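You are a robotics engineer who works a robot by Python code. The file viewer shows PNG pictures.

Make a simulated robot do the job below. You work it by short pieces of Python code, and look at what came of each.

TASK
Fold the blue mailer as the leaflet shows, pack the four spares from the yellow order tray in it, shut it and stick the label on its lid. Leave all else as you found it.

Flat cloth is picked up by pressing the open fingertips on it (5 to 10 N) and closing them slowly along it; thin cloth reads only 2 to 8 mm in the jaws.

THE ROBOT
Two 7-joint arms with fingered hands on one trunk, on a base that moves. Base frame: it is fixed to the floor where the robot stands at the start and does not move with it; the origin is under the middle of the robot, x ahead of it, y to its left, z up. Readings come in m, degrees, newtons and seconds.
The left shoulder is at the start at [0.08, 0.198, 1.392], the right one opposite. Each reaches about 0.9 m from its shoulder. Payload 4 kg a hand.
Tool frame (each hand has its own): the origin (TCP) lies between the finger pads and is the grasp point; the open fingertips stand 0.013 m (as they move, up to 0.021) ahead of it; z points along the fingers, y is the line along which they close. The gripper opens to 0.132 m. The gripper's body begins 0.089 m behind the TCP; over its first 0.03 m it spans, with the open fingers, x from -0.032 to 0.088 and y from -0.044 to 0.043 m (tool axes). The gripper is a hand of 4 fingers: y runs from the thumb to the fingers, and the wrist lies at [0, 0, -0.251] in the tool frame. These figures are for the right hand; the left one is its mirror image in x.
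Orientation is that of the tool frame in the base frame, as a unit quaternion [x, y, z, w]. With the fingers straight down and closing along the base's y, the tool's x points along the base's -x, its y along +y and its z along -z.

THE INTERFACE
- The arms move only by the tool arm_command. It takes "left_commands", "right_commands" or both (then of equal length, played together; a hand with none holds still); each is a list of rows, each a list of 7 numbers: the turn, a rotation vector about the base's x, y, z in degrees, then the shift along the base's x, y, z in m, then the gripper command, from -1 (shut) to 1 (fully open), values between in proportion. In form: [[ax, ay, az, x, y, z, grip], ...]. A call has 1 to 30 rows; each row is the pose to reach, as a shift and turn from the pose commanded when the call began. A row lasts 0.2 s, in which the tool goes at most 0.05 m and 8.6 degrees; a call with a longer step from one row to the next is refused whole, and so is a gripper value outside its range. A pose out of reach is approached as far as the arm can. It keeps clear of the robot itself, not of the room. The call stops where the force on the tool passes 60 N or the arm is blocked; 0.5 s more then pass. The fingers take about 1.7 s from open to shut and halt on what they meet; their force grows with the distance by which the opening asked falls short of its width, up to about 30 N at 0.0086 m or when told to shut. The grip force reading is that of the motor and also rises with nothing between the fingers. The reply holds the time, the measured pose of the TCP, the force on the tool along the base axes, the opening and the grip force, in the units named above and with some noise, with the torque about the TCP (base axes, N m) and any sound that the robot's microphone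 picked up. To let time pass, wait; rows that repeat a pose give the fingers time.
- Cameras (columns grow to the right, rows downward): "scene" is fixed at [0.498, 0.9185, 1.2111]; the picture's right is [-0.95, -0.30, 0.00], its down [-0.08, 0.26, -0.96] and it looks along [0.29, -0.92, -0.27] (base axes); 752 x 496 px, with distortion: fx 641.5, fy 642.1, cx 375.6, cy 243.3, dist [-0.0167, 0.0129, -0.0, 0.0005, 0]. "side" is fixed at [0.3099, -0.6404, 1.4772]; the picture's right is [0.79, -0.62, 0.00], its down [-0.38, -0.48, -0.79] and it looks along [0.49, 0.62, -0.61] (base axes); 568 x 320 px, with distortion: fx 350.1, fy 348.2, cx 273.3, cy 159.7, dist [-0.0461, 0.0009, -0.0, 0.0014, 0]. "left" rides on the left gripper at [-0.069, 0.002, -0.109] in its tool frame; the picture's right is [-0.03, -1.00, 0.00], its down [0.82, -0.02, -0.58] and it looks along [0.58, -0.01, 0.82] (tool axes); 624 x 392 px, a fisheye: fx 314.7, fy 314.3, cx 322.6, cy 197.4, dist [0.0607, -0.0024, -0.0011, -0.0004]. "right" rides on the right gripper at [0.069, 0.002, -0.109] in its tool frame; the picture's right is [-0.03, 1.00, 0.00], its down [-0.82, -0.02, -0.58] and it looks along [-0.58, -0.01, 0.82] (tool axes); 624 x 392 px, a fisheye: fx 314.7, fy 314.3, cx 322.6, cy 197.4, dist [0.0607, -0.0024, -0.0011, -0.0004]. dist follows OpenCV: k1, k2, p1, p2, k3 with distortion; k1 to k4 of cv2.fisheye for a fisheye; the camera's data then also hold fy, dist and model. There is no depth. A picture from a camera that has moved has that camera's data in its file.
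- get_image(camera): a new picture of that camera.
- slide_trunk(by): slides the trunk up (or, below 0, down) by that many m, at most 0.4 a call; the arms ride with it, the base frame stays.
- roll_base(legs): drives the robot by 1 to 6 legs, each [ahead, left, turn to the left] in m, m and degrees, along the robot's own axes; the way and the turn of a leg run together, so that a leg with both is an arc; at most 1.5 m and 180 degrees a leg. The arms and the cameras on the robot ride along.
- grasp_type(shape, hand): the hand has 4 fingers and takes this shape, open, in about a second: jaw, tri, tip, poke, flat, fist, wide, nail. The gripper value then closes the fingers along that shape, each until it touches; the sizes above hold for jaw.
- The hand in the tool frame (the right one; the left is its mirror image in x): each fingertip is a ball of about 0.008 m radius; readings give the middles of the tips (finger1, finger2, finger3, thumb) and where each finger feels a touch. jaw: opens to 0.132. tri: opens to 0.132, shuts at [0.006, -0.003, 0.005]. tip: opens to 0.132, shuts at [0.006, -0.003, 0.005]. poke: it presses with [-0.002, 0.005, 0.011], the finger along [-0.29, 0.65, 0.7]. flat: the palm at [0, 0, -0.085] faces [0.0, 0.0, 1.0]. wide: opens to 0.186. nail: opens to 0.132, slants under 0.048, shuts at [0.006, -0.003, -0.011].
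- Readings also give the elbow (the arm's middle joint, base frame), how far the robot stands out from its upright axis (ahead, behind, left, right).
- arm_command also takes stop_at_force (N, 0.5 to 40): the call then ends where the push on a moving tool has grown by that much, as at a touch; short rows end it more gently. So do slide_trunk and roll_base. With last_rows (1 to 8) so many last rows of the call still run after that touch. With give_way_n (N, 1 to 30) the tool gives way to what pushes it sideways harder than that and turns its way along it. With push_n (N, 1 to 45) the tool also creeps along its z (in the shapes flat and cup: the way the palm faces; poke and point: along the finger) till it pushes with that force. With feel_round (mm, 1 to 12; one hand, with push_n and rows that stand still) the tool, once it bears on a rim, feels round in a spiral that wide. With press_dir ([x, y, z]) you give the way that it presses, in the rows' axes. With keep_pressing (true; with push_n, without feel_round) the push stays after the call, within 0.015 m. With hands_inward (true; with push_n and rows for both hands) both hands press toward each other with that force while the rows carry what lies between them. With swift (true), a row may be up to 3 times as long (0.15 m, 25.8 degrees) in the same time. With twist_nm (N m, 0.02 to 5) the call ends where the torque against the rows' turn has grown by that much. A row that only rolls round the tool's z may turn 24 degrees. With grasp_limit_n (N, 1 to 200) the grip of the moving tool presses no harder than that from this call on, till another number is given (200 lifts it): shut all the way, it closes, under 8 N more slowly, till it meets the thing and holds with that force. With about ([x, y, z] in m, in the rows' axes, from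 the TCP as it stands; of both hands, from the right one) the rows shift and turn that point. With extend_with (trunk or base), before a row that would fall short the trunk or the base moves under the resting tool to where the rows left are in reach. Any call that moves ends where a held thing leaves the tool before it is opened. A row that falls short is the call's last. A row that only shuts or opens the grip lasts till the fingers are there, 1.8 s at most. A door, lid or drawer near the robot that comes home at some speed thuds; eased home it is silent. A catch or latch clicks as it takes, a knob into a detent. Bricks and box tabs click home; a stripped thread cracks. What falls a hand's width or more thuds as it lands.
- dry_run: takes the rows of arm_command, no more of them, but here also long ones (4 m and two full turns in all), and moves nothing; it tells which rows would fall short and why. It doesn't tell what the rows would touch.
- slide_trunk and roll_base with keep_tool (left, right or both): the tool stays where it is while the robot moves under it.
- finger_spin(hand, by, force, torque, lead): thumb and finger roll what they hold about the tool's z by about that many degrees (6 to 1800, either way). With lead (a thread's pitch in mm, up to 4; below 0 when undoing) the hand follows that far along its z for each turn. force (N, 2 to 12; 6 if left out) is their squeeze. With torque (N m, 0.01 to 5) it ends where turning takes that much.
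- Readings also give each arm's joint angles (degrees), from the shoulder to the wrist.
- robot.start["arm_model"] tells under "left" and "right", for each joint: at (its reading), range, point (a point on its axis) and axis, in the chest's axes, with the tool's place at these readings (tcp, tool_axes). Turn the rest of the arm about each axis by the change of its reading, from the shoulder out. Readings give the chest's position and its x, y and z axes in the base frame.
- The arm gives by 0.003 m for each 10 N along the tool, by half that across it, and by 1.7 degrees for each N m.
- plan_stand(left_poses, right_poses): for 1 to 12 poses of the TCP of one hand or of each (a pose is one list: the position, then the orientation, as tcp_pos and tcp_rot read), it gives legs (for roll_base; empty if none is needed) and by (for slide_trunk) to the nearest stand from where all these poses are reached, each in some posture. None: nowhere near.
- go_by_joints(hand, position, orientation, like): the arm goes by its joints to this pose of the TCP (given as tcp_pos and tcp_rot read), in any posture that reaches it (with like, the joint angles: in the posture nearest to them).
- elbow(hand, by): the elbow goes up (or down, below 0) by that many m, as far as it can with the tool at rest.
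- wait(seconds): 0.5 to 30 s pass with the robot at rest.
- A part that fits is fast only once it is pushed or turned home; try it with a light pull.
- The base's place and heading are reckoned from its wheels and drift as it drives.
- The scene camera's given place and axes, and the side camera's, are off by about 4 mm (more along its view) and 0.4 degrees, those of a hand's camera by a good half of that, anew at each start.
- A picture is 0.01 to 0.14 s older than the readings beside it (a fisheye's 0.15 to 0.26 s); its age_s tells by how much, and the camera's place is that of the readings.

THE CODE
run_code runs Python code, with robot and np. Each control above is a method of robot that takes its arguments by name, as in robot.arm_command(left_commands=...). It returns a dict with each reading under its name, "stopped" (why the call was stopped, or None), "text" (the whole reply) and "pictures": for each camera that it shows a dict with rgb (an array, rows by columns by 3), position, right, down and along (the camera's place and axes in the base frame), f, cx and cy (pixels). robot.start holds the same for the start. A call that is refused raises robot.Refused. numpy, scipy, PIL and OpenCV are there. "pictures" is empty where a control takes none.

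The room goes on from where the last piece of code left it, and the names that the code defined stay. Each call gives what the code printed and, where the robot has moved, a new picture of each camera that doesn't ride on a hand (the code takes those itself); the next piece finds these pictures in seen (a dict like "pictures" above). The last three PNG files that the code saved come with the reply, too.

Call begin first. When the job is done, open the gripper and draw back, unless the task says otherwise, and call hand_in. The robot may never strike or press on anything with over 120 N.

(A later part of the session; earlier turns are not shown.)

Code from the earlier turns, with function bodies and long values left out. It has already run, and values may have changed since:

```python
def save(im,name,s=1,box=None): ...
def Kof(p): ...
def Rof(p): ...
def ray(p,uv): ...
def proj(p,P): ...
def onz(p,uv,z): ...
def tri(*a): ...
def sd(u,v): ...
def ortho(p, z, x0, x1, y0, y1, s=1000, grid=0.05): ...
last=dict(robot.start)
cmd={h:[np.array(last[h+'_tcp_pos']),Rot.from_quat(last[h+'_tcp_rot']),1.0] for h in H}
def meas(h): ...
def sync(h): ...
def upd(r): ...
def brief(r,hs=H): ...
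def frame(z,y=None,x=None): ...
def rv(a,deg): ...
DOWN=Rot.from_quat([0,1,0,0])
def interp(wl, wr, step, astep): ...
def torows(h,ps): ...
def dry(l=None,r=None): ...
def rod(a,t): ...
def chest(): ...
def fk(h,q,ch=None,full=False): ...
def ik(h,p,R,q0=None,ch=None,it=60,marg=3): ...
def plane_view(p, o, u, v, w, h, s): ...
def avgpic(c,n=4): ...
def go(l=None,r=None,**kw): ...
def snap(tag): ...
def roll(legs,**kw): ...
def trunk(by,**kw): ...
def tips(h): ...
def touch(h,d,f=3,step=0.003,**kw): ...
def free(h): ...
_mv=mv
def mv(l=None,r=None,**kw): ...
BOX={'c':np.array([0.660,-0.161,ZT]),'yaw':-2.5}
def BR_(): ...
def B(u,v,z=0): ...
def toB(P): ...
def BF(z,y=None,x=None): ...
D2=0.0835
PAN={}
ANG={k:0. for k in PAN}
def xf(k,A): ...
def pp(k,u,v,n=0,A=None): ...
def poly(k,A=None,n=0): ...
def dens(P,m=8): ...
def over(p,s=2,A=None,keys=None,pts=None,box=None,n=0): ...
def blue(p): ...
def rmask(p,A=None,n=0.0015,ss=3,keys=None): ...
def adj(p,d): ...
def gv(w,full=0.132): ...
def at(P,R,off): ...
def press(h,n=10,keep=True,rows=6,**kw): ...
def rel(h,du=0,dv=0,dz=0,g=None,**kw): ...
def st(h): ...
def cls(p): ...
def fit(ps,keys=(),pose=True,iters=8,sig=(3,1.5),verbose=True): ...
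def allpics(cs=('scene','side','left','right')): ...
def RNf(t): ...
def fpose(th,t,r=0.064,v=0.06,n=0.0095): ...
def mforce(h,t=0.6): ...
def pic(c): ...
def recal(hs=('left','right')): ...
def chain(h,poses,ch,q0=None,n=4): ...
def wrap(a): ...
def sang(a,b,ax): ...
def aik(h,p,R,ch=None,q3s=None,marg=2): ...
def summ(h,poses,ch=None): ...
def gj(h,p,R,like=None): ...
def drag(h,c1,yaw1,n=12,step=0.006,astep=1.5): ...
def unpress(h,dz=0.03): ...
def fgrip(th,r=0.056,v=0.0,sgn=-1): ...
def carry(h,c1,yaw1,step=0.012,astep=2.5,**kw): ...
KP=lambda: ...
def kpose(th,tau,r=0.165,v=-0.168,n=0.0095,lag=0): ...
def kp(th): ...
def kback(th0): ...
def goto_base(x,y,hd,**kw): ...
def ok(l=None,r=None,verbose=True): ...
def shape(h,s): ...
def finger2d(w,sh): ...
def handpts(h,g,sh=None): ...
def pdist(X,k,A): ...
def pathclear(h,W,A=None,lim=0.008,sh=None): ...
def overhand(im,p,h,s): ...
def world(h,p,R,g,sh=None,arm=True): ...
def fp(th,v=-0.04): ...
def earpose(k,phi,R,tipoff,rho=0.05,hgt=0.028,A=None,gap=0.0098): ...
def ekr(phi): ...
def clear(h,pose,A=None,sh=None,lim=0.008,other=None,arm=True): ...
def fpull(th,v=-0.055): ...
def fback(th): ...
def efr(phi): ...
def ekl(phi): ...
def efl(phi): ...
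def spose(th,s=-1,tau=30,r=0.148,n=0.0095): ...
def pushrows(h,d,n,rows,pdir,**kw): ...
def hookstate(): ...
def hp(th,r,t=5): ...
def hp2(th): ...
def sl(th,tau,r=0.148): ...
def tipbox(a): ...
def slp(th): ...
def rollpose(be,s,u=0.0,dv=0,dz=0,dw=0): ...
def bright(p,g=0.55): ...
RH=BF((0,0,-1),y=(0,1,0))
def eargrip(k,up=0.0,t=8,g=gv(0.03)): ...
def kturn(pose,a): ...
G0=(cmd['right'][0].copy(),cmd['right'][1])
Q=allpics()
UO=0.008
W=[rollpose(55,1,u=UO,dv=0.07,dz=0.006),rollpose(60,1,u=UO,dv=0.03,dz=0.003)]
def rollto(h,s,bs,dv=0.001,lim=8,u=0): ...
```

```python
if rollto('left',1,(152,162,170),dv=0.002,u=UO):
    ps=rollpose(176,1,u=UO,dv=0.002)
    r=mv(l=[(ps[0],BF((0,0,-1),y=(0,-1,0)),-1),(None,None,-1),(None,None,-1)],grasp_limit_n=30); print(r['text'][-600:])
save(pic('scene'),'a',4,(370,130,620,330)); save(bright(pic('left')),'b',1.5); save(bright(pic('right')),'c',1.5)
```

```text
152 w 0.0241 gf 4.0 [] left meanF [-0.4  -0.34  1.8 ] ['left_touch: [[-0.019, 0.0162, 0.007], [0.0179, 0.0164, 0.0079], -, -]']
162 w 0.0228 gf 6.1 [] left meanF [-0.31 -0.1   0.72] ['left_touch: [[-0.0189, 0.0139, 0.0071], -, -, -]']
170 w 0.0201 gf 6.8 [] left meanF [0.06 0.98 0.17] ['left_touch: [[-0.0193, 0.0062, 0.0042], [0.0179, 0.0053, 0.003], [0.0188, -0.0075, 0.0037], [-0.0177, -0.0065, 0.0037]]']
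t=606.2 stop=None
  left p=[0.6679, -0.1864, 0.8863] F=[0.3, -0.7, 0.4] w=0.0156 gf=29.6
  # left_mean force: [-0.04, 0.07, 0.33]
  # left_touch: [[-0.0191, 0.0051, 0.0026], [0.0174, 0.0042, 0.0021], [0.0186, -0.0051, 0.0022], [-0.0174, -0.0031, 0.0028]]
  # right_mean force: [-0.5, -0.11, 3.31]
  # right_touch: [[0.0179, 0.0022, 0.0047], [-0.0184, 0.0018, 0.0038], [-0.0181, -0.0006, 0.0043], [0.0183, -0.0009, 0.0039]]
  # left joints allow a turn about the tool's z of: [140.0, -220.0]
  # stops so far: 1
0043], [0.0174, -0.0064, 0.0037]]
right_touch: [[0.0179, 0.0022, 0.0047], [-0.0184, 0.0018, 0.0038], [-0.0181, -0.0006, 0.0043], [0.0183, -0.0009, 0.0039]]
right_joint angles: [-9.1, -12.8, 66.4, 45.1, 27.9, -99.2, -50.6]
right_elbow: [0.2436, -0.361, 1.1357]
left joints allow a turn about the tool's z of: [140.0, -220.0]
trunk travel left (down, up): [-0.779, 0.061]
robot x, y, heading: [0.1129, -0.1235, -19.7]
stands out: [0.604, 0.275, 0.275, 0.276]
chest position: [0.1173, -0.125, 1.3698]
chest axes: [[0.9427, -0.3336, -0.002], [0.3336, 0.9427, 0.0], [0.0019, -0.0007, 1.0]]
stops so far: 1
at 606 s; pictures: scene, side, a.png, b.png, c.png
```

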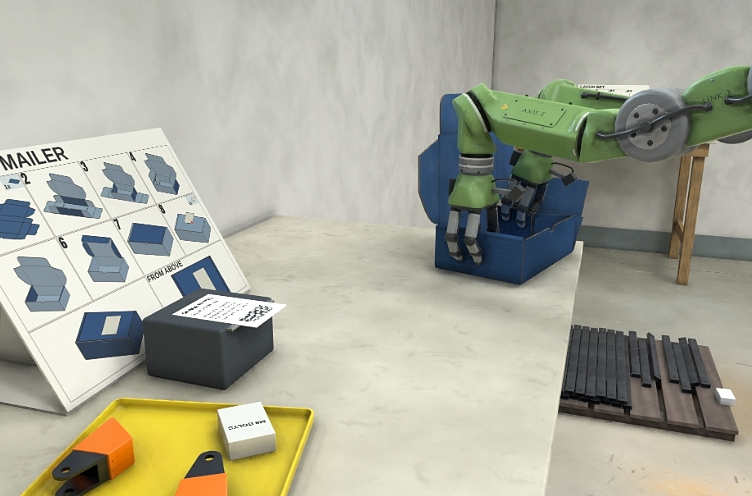

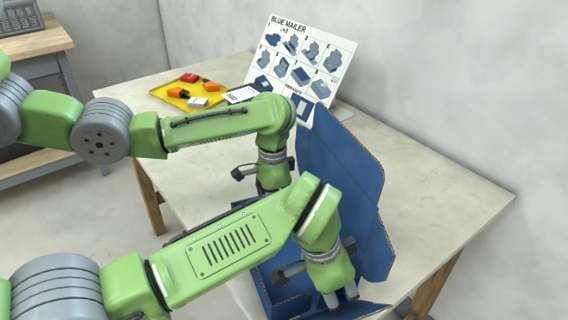

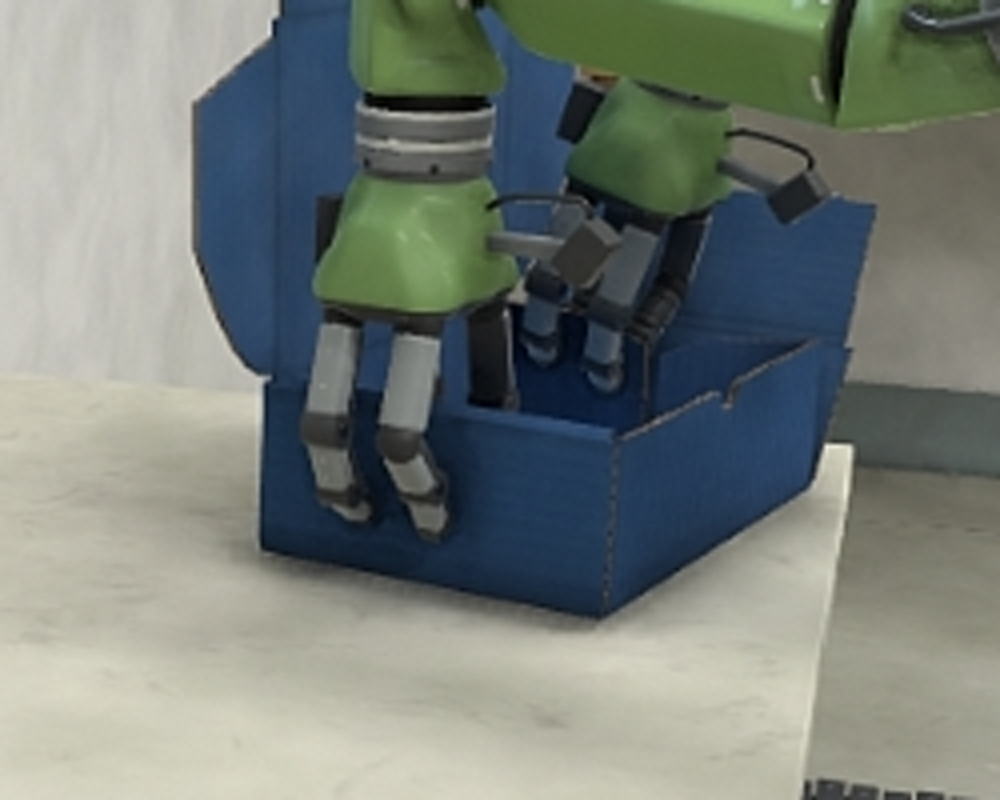

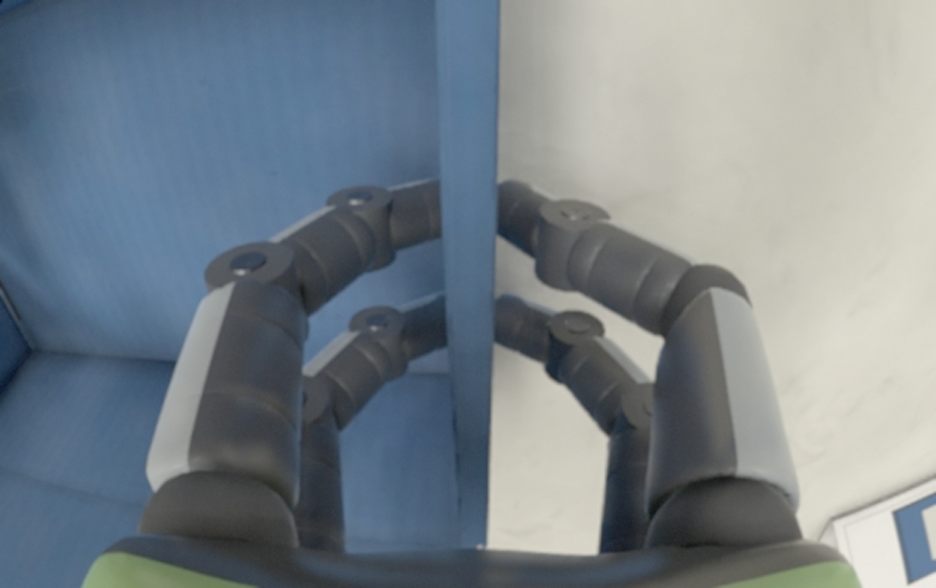

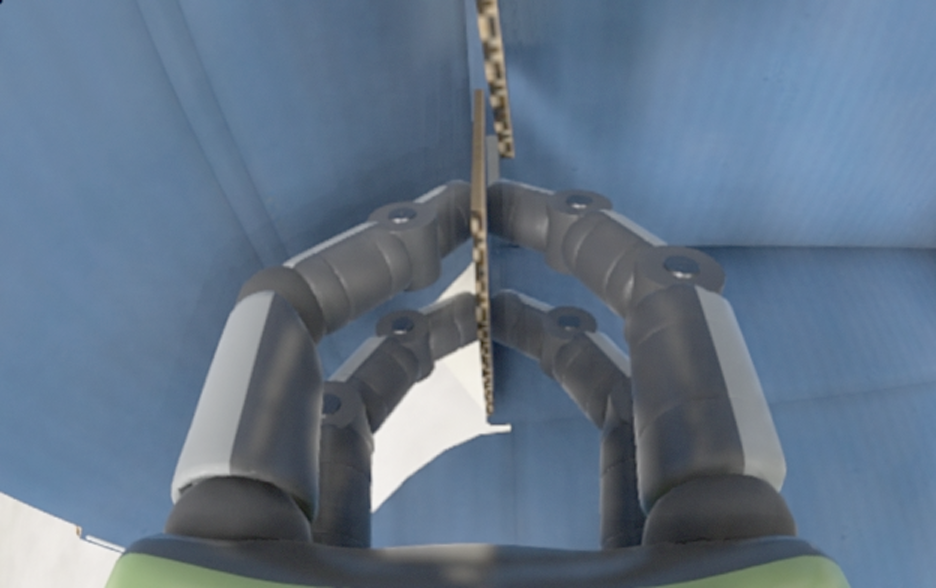

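```python
r=robot.wait(seconds=0.5); upd(r); print(r['text'])
print(BOX, ANG)
allpics()
```

```text
time_s: 606.8
left_tcp_pos: [0.668, -0.1864, 0.8864]
left_tcp_rot: [0.985, -0.172, 0.001, 0.001]
left_force: [-0.3, -0.4, -0.8]
left_mean force: [-0.19, -0.47, -0.34]
left_moment: [0.03, -0.01, 0.03]
left_grip_width: 0.0156
left_gripper_force: 29.9
left_shape: jaw
left_fingertips: [[-0.0183, 0.0098, 0.0018], [0.0186, 0.009, 0.0017], [0.0185, -0.0104, 0.0017], [-0.0184, -0.0091, 0.0021]]
left_touch: [[-0.0188, 0.006, 0.0027], [0.0177, 0.0042, 0.002], [0.019, -0.0049, 0.002], [-0.0182, -0.0039, 0.0013]]
left_joint angles: [-8.9, -0.7, 57.0, 40.7, 40.6, -119.4, -40.8]
left_elbow: [0.3953, -0.0394, 1.1395]
right_tcp_pos: [0.6141, -0.4382, 0.904]
right_tcp_rot: [0.167, 0.976, -0.024, 0.141]
right_force: [-0.1, 0.0, 3.1]
right_mean force: [-0.56, -0.04, 3.38]
right_moment: [-0.01, -0.1, -0.03]
right_grip_width: 0.0006
right_gripper_force: 28.0
right_shape: jaw
right_fingertips: [[0.0178, 0.0067, 0.0043], [-0.0184, 0.0068, 0.0047], [-0.0184, -0.005, 0.0043], [0.0174, -0.0064, 0.0037]]
right_touch: [[0.0182, 0.0018, 0.0037], [-0.0175, 0.0025, 0.0034], [-0.0181, -0.0008, 0.0045], [0.0185, -0.0013, 0.004]]
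right_joint angles: [-9.1, -12.8, 66.4, 45.1, 27.9, -99.2, -50.6]
right_elbow: [0.2436, -0.361, 1.1357]
trunk travel left (down, up): [-0.779, 0.061]
robot x, y, heading: [0.1129, -0.1235, -19.7]
stands out: [0.604, 0.275, 0.275, 0.276]
chest position: [0.1172, -0.1251, 1.3698]
chest axes: [[0.9427, -0.3336, -0.002], [0.3336, 0.9427, 0.0001], [0.0019, -0.0007, 1.0]]
stops so far: 1
{'c': array([ 0.6171, -0.3034,  0.85  ]), 'yaw': -19.73842465226142} {'floor': 0.0, 'F': 89, 'K': 89, 'lid': -3, 'T': 0.0, 'eFL': 94, 'eKL': 87, 'SL': 62.57487534184835, 'PL': 42, 'IL': 46, 'fL': 0.0, 'eFR': 95, 'eKR': 88, 'SR': 53.0116649260672, 'PR': 7, 'IR': 7, 'fR': 0.0}
at 607 s; pictures: scene, side
```

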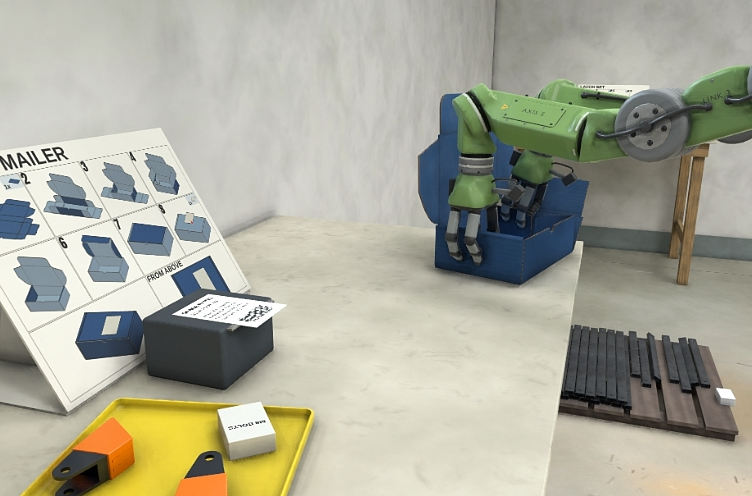

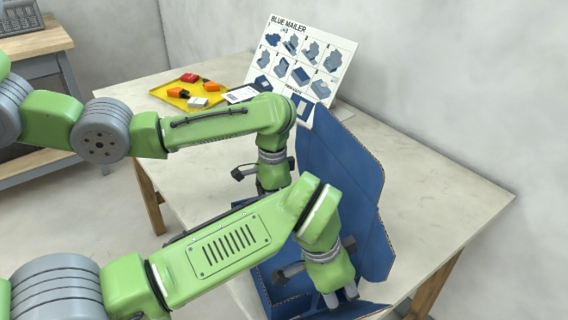

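```python
P=allpics()
save(P['left'],'a',2); save(P['right'],'b',2)
print(toB(meas('left')[0]), tips('left'))
```

```text
[0.0084 0.1274 0.0364] [[ 0.6475 -0.1894  0.8846]
 [ 0.6825 -0.2012  0.8848]
 [ 0.6889 -0.1829  0.8847]
 [ 0.6538 -0.1716  0.8842]]
at 607 s; pictures: a.png, b.png
```

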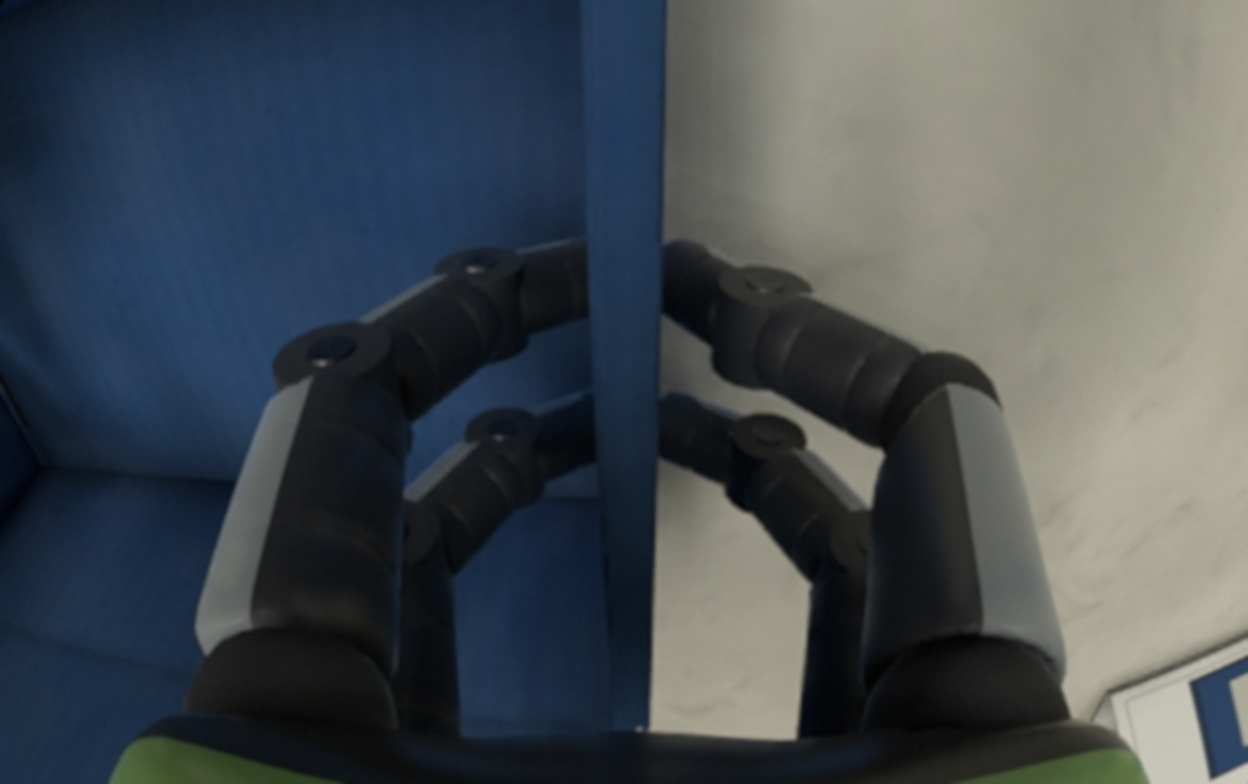

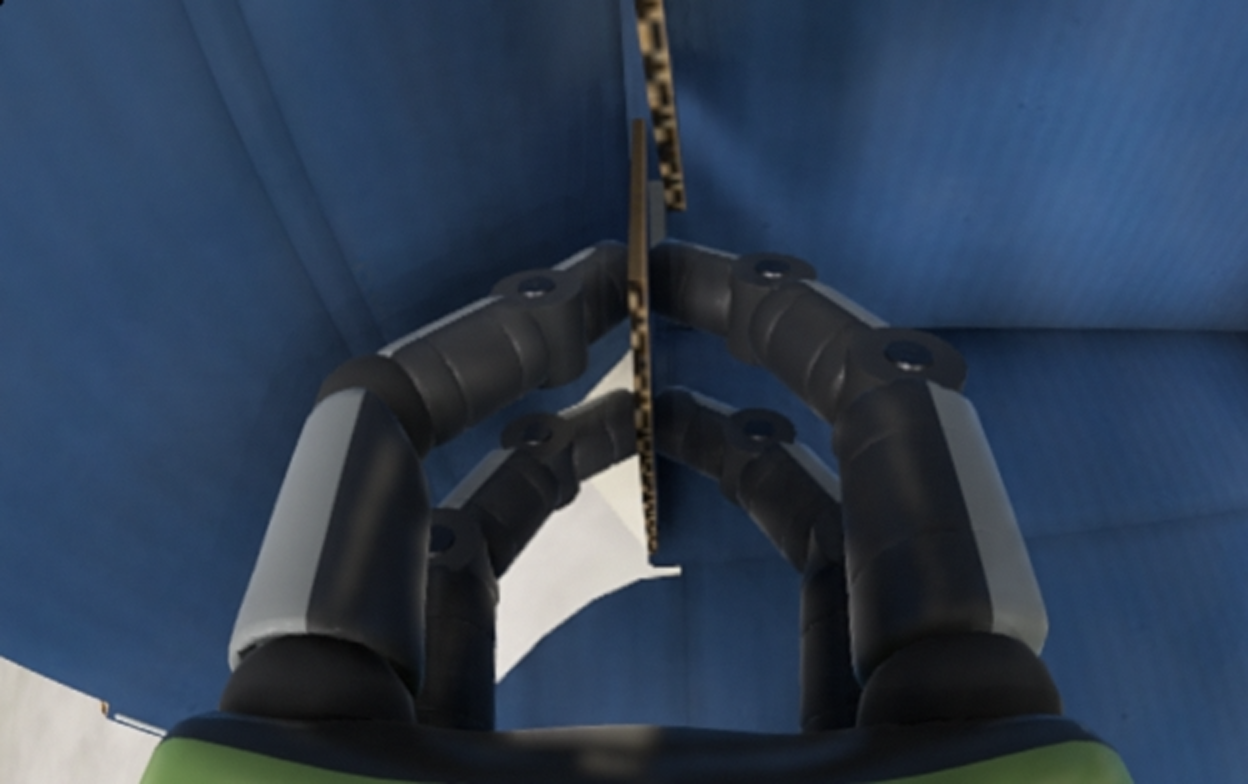

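```python
r=_mv(l=(None,None,gv(0.045)),grasp_limit_n=200)
r=robot.wait(seconds=1.0); upd(r); print(r['text'])
save(pic('left'),'a',2)
```

```text
t=608.5 stop=None
  left p=[0.6678, -0.1865, 0.8866] F=[-1.4, -1.6, -1.3] w=0.0467 gf=0.0
  # left_mean force: [0.07, -0.54, -0.07]
  # left_touch: [[-0.0188, 0.0259, 0.0083], [0.0184, 0.0252, 0.0082], -, -]
  # right_mean force: [-0.35, -0.19, 3.02]
  # right_touch: [[0.018, 0.0013, 0.0043], [-0.0175, 0.0023, 0.0037], [-0.0178, -0.001, 0.0038], [0.0188, -0.001, 0.0039]]
  # left joints allow a turn about the tool's z of: [140.0, -220.0]
  # stops so far: 1
time_s: 609.6
left_tcp_pos: [0.6679, -0.1866, 0.8865]
left_tcp_rot: [0.985, -0.172, 0.0, 0.001]
left_force: [-0.1, -1.7, -0.4]
left_mean force: [-0.15, -1.39, -0.31]
left_moment: [-0.01, 0.0, -0.01]
left_grip_width: 0.0451
left_gripper_force: 0.1
left_shape: jaw
left_fingertips: [[-0.0178, 0.0297, 0.005], [0.0176, 0.0288, 0.0048], [0.0187, -0.0313, 0.0048], [-0.0177, -0.0307, 0.0051]]
left_touch: [[-0.0191, 0.0245, 0.0082], [0.0174, 0.0225, 0.0081], -, -]
left_joint angles: [-8.9, -0.7, 57.0, 40.7, 40.6, -119.4, -40.9]
left_elbow: [0.3953, -0.0394, 1.1395]
right_tcp_pos: [0.6142, -0.4379, 0.904]
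right_tcp_rot: [0.166, 0.976, -0.024, 0.141]
right_force: [0.5, 1.0, 3.8]
right_mean force: [-0.29, 0.42, 3.23]
right_moment: [-0.01, -0.06, 0.0]
right_grip_width: 0.0006
right_gripper_force: 27.6
right_shape: jaw
right_fingertips: [[0.018, 0.0064, 0.0033], [-0.0184, 0.0068, 0.0047], [-0.0184, -0.005, 0.0043], [0.0174, -0.0064, 0.0037]]
right_touch: [[0.0183, 0.0023, 0.004], [-0.0182, 0.0019, 0.0037], [-0.0183, -0.0003, 0.0041], [0.0188, -0.0005, 0.004]]
right_joint angles: [-9.1, -12.7, 66.4, 45.1, 27.8, -99.2, -50.6]
right_elbow: [0.2436, -0.361, 1.1357]
trunk travel left (down, up): [-0.779, 0.061]
robot x, y, heading: [0.1129, -0.1235, -19.7]
stands out: [0.604, 0.275, 0.275, 0.276]
chest position: [0.1172, -0.1252, 1.3698]
chest axes: [[0.9427, -0.3336, -0.002], [0.3336, 0.9427, 0.0002], [0.0018, -0.0008, 1.0]]
stops so far: 1
at 610 s; pictures: scene, side, a.png
```

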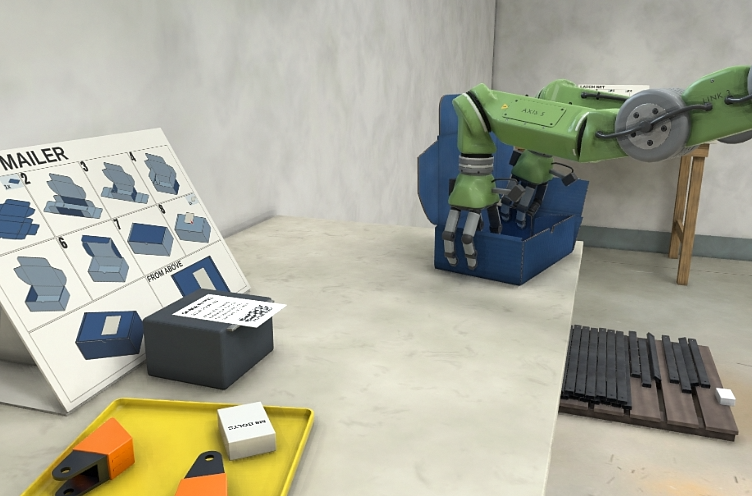

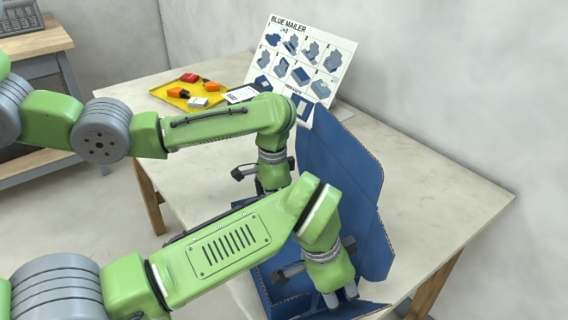

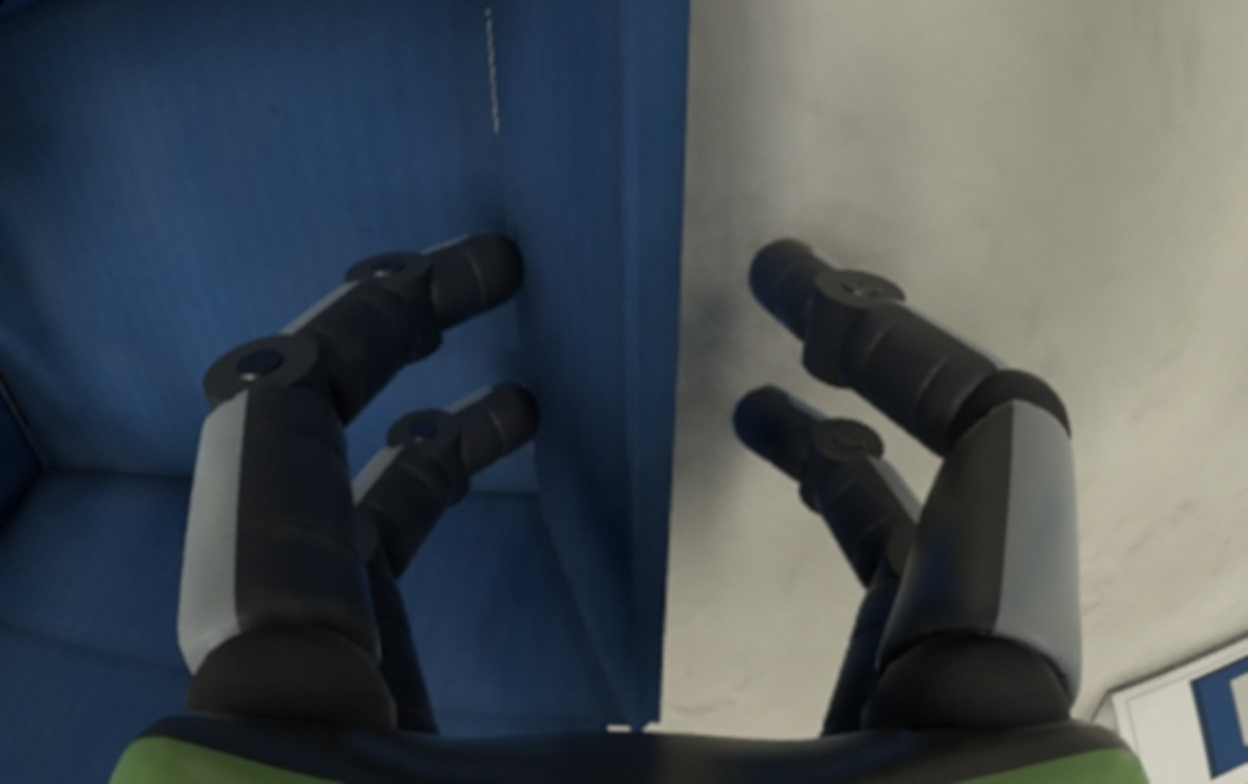

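```python
print(PAN)
p=avgpic('left'); 
b=bright(p)
save(b,'a',4,box=(180,0,420,260))
ps=avgpic('scene'); save(bright(ps),'b',5,box=(420,170,600,300))
```

```text
{'floor': (None, None, None, [(-0.0835, -0.128), (0.0835, -0.128), (0.0835, 0.128), (-0.0835, 0.128)]), 'F': ('floor', (-0.0835, 0), (0, 1), [(-0.0835, -0.1255), (-0.0835, 0.1255), (-0.159, 0.1255), (-0.159, 0.011), (-0.149, 0.005), (-0.149, -0.005), (-0.159, -0.011), (-0.159, -0.1255)]), 'K': ('floor', (0.0835, 0), (0, -1), [(0.0835, -0.1255), (0.0835, 0.1255), (0.16, 0.1255), (0.16, -0.1255)]), 'lid': ('K', (0.16, 0), (0, -1), [(0.16, -0.117), (0.16, 0.117), (0.322, 0.117), (0.322, -0.117)]), 'T': ('lid', (0.322, 0), (0, -1), [(0.322, -0.112), (0.322, 0.112), (0.375, 0.112), (0.387, 0.107), (0.392, 0.095), (0.392, -0.095), (0.387, -0.107), (0.375, -0.112)]), 'eFL': ('F', (0, 0.1255), (1, 0), [(-0.086, 0.1255), (-0.086, 0.205), (-0.141, 0.205), (-0.154, 0.182), (-0.157, 0.1255)]), 'eKL': ('K', (0, 0.1255), (1, 0), [(0.086, 0.1255), (0.086, 0.205), (0.141, 0.205), (0.154, 0.182), (0.157, 0.1255)]), 'SL': ('floor', (0, 0.128), (1, 0), [(-0.0835, 0.128), (0.0835, 0.128), (0.0835, 0.206), (-0.0835, 0.206)]), 'PL': ('SL', (0, 0.206), (1, 0), [(-0.08, 0.206), (0.08, 0.206), (0.08, 0.2125), (-0.08, 0.2125)]), 'IL': ('PL', (0, 0.2125), (1, 0), [(-0.08, 0.2125), (0.08, 0.2125), (0.077, 0.2875), (-0.077, 0.2875)]), 'fL': ('lid', (0, 0.117), (1, 0), [(0.163, 0.117), (0.168, 0.135), (0.18, 0.151), (0.205, 0.17), (0.233, 0.184), (0.295, 0.184), (0.314, 0.117)]), 'eFR': ('F', (0, -0.1255), (-1, 0), [(-0.086, -0.1255), (-0.086, -0.205), (-0.141, -0.205), (-0.154, -0.182), (-0.157, -0.1255)]), 'eKR': ('K', (0, -0.1255), (-1, 0), [(0.086, -0.1255), (0.086, -0.205), (0.141, -0.205), (0.154, -0.182), (0.157, -0.1255)]), 'SR': ('floor',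 (0, -0.128), (-1, 0), [(-0.0835, -0.128), (0.0835, -0.128), (0.0835, -0.206), (-0.0835, -0.206)]), 'PR': ('SR', (0, -0.206), (-1, 0), [(-0.08, -0.206), (0.08, -0.206), (0.08, -0.2125), (-0.08, -0.2125)]), 'IR': ('PR', (0, -0.2125), (-1, 0), [(-0.08, -0.2125), (0.08, -0.2125), (0.077, -0.2875), (-0.077, -0.2875)]), 'fR': ('lid', (0, -0.117), (-1, 0), [(0.163, -0.117), (0.168, -0.135), (0.18, -0.151), (0.205, -0.17), (0.233, -0.184), (0.295, -0.184), (0.314, -0.117)])}
at 610 s; pictures: a.png, b.png
```

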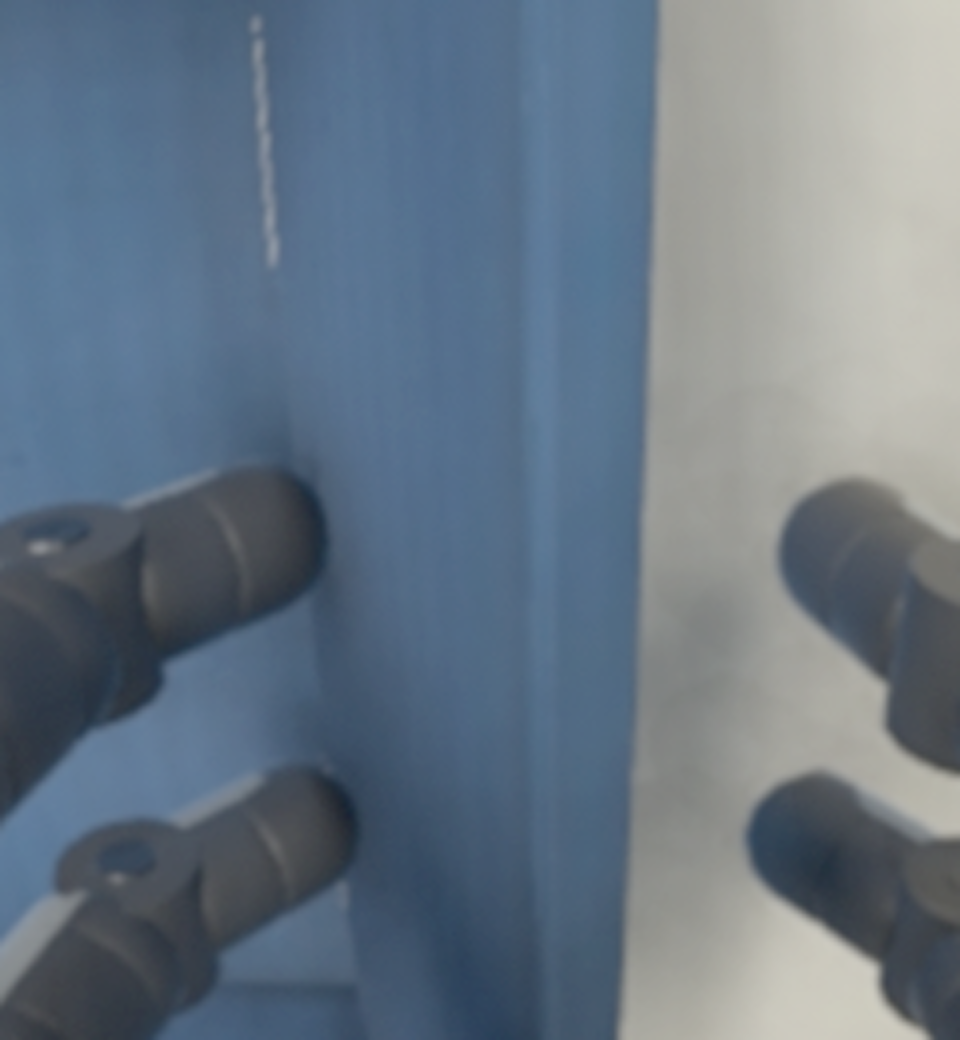

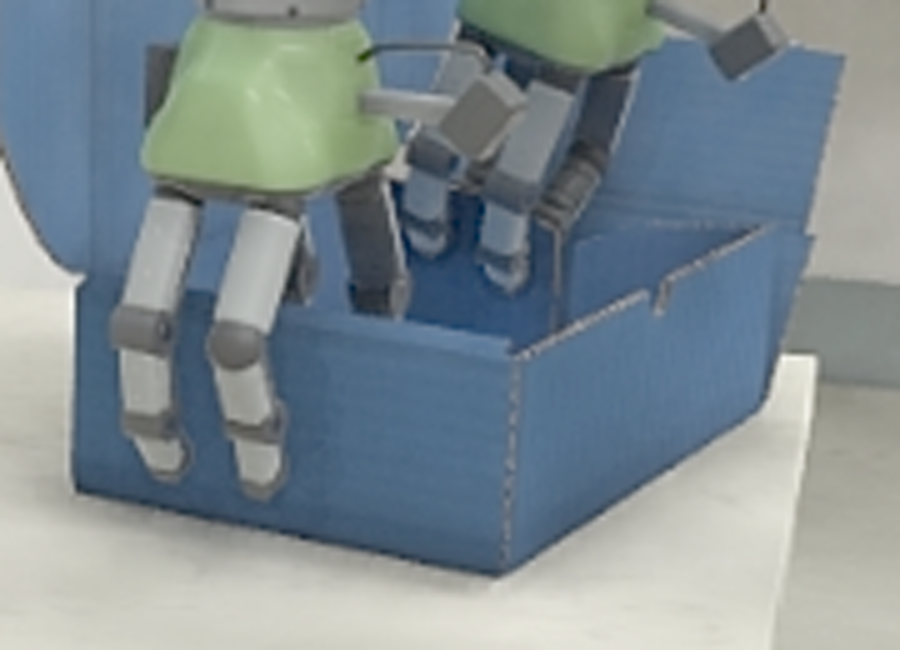

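```python
r=_mv(l=(None,None,gv(0.025)),quiet=True)
r=_mv(l=(B(0.004,0.126,0.021),None,None),step=0.004)
r=_mv(l=(None,None,-1),grasp_limit_n=200); print(r['text'])
r=robot.wait(seconds=0.5); upd(r); brief(r)
save(bright(pic('left')),'a',2)
```

```text
t=612.8 stop=None
  left p=[0.6643, -0.1847, 0.8724] F=[0.2, -1.2, 0.8] w=0.0247 gf=0.1
  # left_touch: [[-0.0195, 0.0129, 0.0061], [0.0182, 0.0122, 0.0057], -, -]
  # right_touch: [[0.0187, 0.002, 0.0036], [-0.0178, 0.0023, 0.0047], [-0.0173, -0.0015, 0.0032], [0.019, -0.0007, 0.0041]]
  # left joints allow a turn about the tool's z of: [130.0, -220.0]
  # stops so far: 1
t=614.5 stop=None
  left p=[0.6632, -0.183, 0.8695] F=[-0.2, 3.1, -0.2] w=0.0103 gf=29.7
  # left_mean force: [0.03, 1.18, 0.1]
  # left_touch: [[-0.0183, 0.0087, 0.0035], [0.0183, 0.0079, 0.0034], [0.0182, -0.0008, 0.0032], [-0.0173, -0.0001, 0.0027]]
  # right_mean force: [-0.37, -1.34, 2.83]
  # right_touch: [[0.0182, 0.0021, 0.0045], [-0.0178, 0.0023, 0.0034], [-0.0183, -0.0006, 0.0046], [0.0175, -0.0005, 0.004]]
  # left joints allow a turn about the tool's z of: [130.0, -220.0]
  # stops so far: 1
time_s: 614.5
left_tcp_pos: [0.6632, -0.183, 0.8695]
left_tcp_rot: [0.985, -0.17, 0.0, 0.0]
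left_force: [-0.2, 3.1, -0.2]
left_mean force: [0.03, 1.18, 0.1]
left_moment: [0.05, -0.07, 0.02]
left_grip_width: 0.0103
left_gripper_force: 29.7
left_shape: jaw
left_fingertips: [[-0.0176, 0.0133, 0.0033], [0.0176, 0.0126, 0.0036], [0.0184, -0.0054, 0.0021], [-0.0182, -0.0042, 0.003]]
left_touch: [[-0.0183, 0.0087, 0.0035], [0.0183, 0.0079, 0.0034], [0.0182, -0.0008, 0.0032], [-0.0173, -0.0001, 0.0027]]
left_joint angles: [-8.7, -1.3, 55.2, 41.2, 39.0, -116.8, -42.4]
left_elbow: [0.3912, -0.0382, 1.132]
right_tcp_pos: [0.6129, -0.4382, 0.9031]
right_tcp_rot: [0.169, 0.975, -0.024, 0.141]
right_force: [-0.1, -2.7, 2.8]
right_mean force: [-0.37, -1.34, 2.83]
right_moment: [0.0, -0.11, -0.1]
right_grip_width: 0.0006
right_gripper_force: 28.1
right_shape: jaw
right_fingertips: [[0.0182, 0.0072, 0.0039], [-0.0184, 0.0068, 0.0047], [-0.0184, -0.005, 0.0043], [0.0174, -0.0064, 0.0037]]
right_touch: [[0.0182, 0.0021, 0.0045], [-0.0178, 0.0023, 0.0034], [-0.0183, -0.0006, 0.0046], [0.0175, -0.0005, 0.004]]
right_joint angles: [-9.0, -12.7, 66.4, 45.1, 27.8, -99.1, -50.4]
right_elbow: [0.2436, -0.361, 1.1357]
left joints allow a turn about the tool's z of: [130.0, -220.0]
trunk travel left (down, up): [-0.779, 0.061]
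robot x, y, heading: [0.1129, -0.1235, -19.7]
stands out: [0.605, 0.275, 0.275, 0.275]
chest position: [0.1174, -0.1247, 1.3698]
chest axes: [[0.9427, -0.3335, -0.0021], [0.3335, 0.9427, -0.0002], [0.002, -0.0005, 1.0]]
stops so far: 1
t=615.0 stop=None
  left p=[0.6632, -0.183, 0.8695] F=[0.8, 3.4, 0.1] w=0.0103 gf=29.5
  right p=[0.6129, -0.4383, 0.9031] F=[-1.7, -2.8, 3.1] w=0.0006 gf=28.3
  # left_mean force: [0.34, 4.35, 0.26]
  # left_touch: [[-0.018, 0.0089, 0.0028], [0.0181, 0.0093, 0.0033], [0.0182, -0.001, 0.0031], [-0.0178, 0.0001, 0.0035]]
  # right_mean force: [-0.82, -3.27, 2.81]
  # right_touch: [[0.0184, 0.0017, 0.0044], [-0.0178, 0.0015, 0.004], [-0.0182, -0.0013, 0.0035], [0.0176, -0.0009, 0.0038]]
  # stops so far: 1
at 615 s; pictures: scene, side, a.png
```

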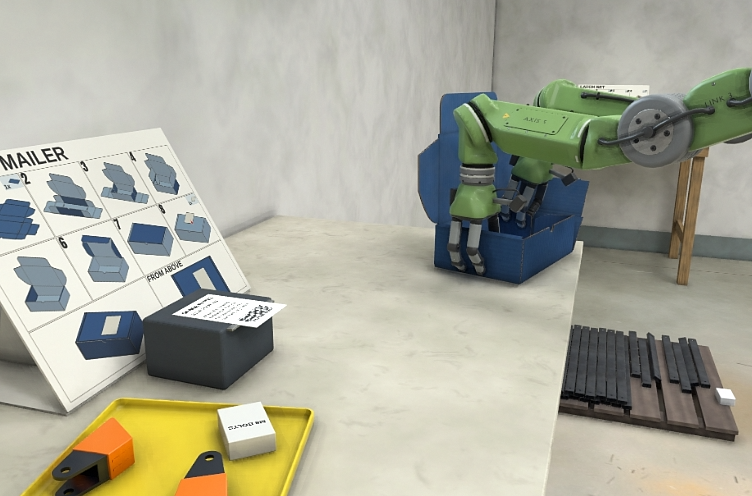

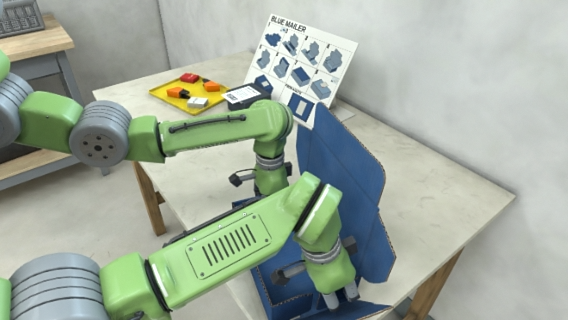

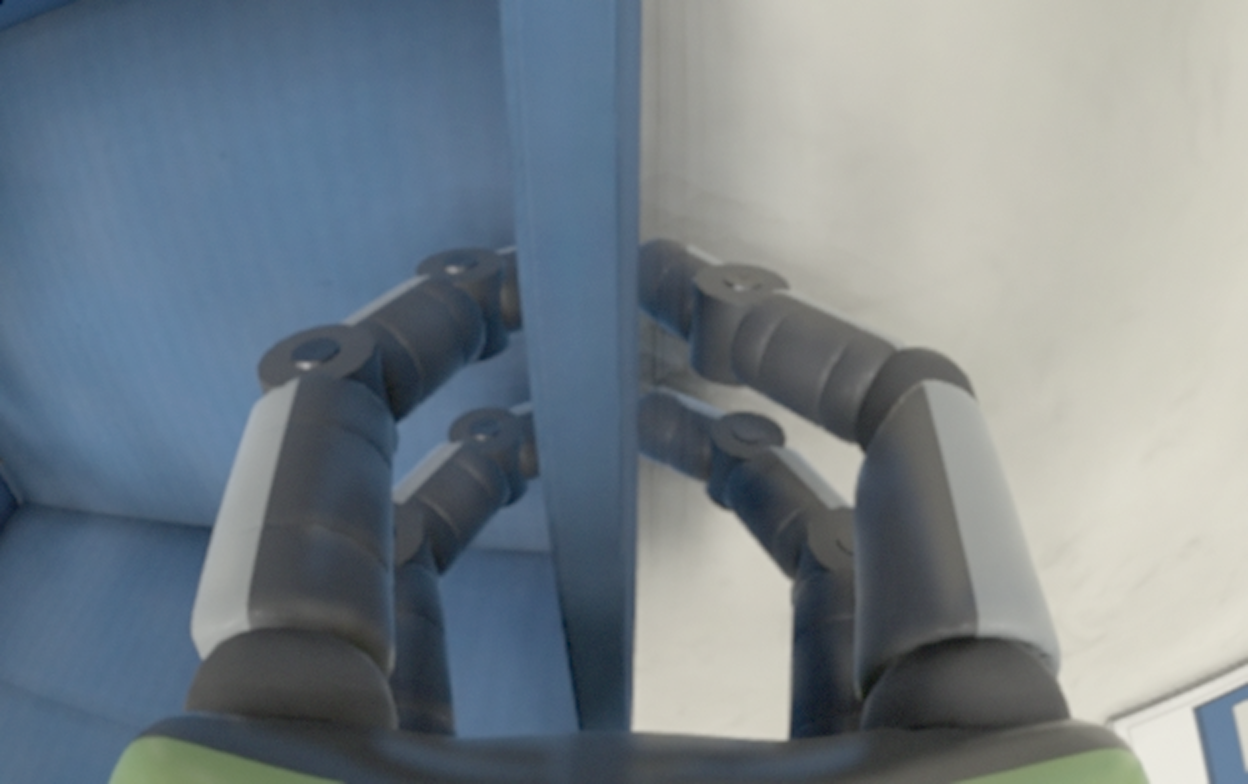

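```python
def snd(r):
    known=('time_s','left_','right_','trunk travel','robot x','stands out','chest ','stops so far','left joints','right joints')
    return [l for l in r['text'].split('\n') if l.strip() and not l.startswith(known)]
r=_mv(l=(None,None,gv(0.022)),quiet=True); print(snd(r))
r=_mv(l=(B(0.004,0.1245,0.040),None,None),step=0.004,quiet=True); print(snd(r))
r=_mv(l=(None,None,-1),grasp_limit_n=10,quiet=True); print(snd(r)); brief(r,['left'])
for z in (0.036,0.032,0.028,0.024,0.020):
    r=_mv(l=(B(0.004,0.1245,z),None,None),step=0.002,quiet=True); print(z,snd(r),toB(meas('left')[0]),last['left_force'],last['left_grip_width'],last['left_fingertips'])
    if snd(r) or abs(last['left_force'][2])>30: break
save(bright(pic('left')),'a',2)
```

```text
[]
[]
[]
t=618.9 stop=None
  left p=[0.6634, -0.1844, 0.8897] F=[-0.4, 4.6, -0.6] w=0.0128 gf=9.9
  # left_mean force: [0.06, 3.26, 0.28]
  # left_touch: [[-0.0189, 0.0071, 0.0026], [0.0181, 0.0071, 0.0022], [0.0193, -0.0021, 0.0037], [-0.018, -0.002, 0.0043]]
  # right_mean force: [0.03, -3.18, 2.71]
  # right_touch: [[0.0184, 0.0022, 0.0042], [-0.0179, 0.0012, 0.0036], [-0.0183, -0.0015, 0.0044], [0.0182, -0.0009, 0.0038]]
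  # left joints allow a turn about the tool's z of: [140.0, -220.0]
  # stops so far: 1
0.036 [] [0.0032 0.1281 0.0363] [-0.3, 5.2, 0.0] 0.0123 [[-0.0181, 0.0127, 0.0037], [0.0176, 0.0116, 0.0026], [0.0179, -0.0085, 0.0028], [-0.0173, -0.0077, 0.0029]]
0.032 [] [0.0044 0.1268 0.0329] [0.8, 5.4, -0.1] 0.0123 [[-0.0181, 0.0127, 0.0037], [0.0176, 0.0116, 0.0026], [0.0179, -0.0085, 0.0028], [-0.0173, -0.0077, 0.0029]]
0.028 [] [0.0034 0.1288 0.0286] [0.9, 4.3, -0.2] 0.0123 [[-0.0181, 0.0127, 0.0037], [0.0175, 0.012, 0.0023], [0.0179, -0.0085, 0.0028], [-0.0173, -0.0077, 0.0029]]
0.024 [] [0.0041 0.126  0.0232] [-0.8, 2.3, -0.4] 0.0122 [[-0.0181, 0.0127, 0.0037], [0.0182, 0.0117, 0.0031], [0.0179, -0.0085, 0.0028], [-0.0173, -0.0077, 0.0029]]
0.02 [] [0.0049 0.1279 0.0223] [-0.9, 3.7, 2.4] 0.0122 [[-0.0181, 0.0127, 0.0037], [0.0184, 0.0121, 0.0027], [0.0179, -0.0085, 0.0028], [-0.0173, -0.0077, 0.0029]]
at 622 s; pictures: scene, side, a.png
```

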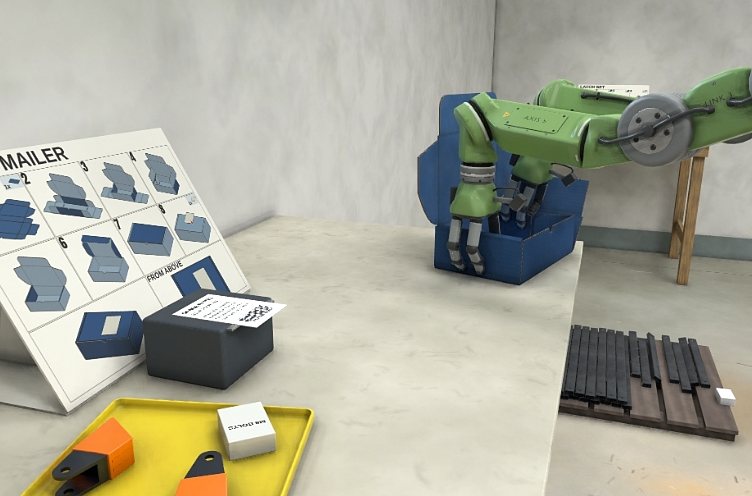

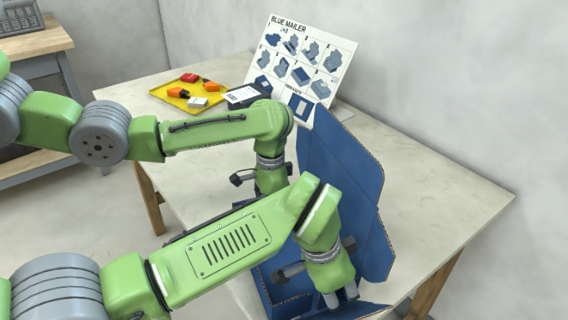

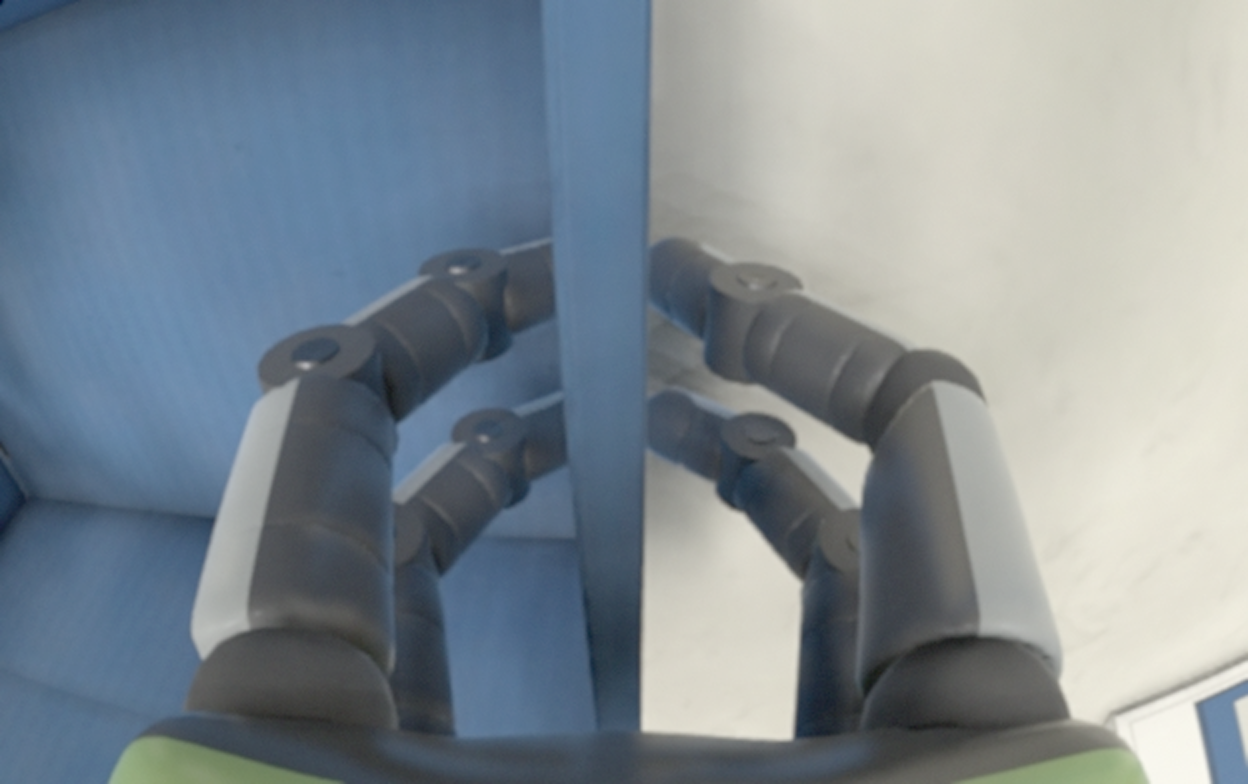

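```python
for z in (0.017,0.014,0.011,0.008):
    r=_mv(l=(B(0.004,0.1255,z),None,None),step=0.0015,quiet=True); print(z,snd(r),toB(meas('left')[0]),last['left_force'],last['left_grip_width'],last['left_fingertips'])
    if snd(r) or abs(last['left_force'][2])>22 or toB(meas('left')[0])[2]<0.0155: break
save(bright(pic('left')),'a',2)
```

```text
0.017 [] [0.0051 0.128  0.0218] [-2.1, 3.1, 9.7] 0.0123 [[-0.0181, 0.0127, 0.0037], [0.0184, 0.0121, 0.0027], [0.0179, -0.0085, 0.0028], [-0.0187, -0.0082, 0.0029]]
0.014 [] [0.0045 0.1271 0.021 ] [-2.9, 4.4, 12.7] 0.0136 [[-0.0182, 0.0128, 0.002], [0.0184, 0.0121, 0.0027], [0.0179, -0.0085, 0.0028], [-0.0188, -0.0067, 0.0034]]
0.011 [] [0.0039 0.1289 0.0209] [-4.2, 4.5, 17.5] 0.0143 [[-0.0182, 0.0128, 0.002], [0.0181, 0.0129, 0.0018], [0.0179, -0.0085, 0.0028], [-0.0189, -0.0064, 0.0031]]
OFF left 0.012 0.7
t=625.5 stop=None
  left p=[0.6659, -0.184, 0.8694] F=[-3.1, 5.8, 21.0] w=0.0147 gf=10.1
  # left_touch: [[-0.0179, 0.0063, 0.0014], [0.0186, 0.0077, 0.0012], [0.018, -0.0034, 0.0021], [-0.0187, -0.0019, 0.0021]]
  # right_touch: [[0.0184, 0.0025, 0.0043], [-0.0174, 0.001, 0.0045], [-0.0189, -0.0006, 0.0039], [0.0177, -0.0009, 0.0037]]
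  # left joints allow a turn about the tool's z of: [130.0, -220.0]
  # stops so far: 1
0.008 [] [0.0056 0.1289 0.0194] [-3.1, 5.8, 21.0] 0.0147 [[-0.0182, 0.0128, 0.002], [0.0181, 0.0118, 0.0019], [0.0187, -0.0075, 0.0018], [-0.0196, -0.0079, 0.0016]]
at 625 s; pictures: scene, side, a.png
```

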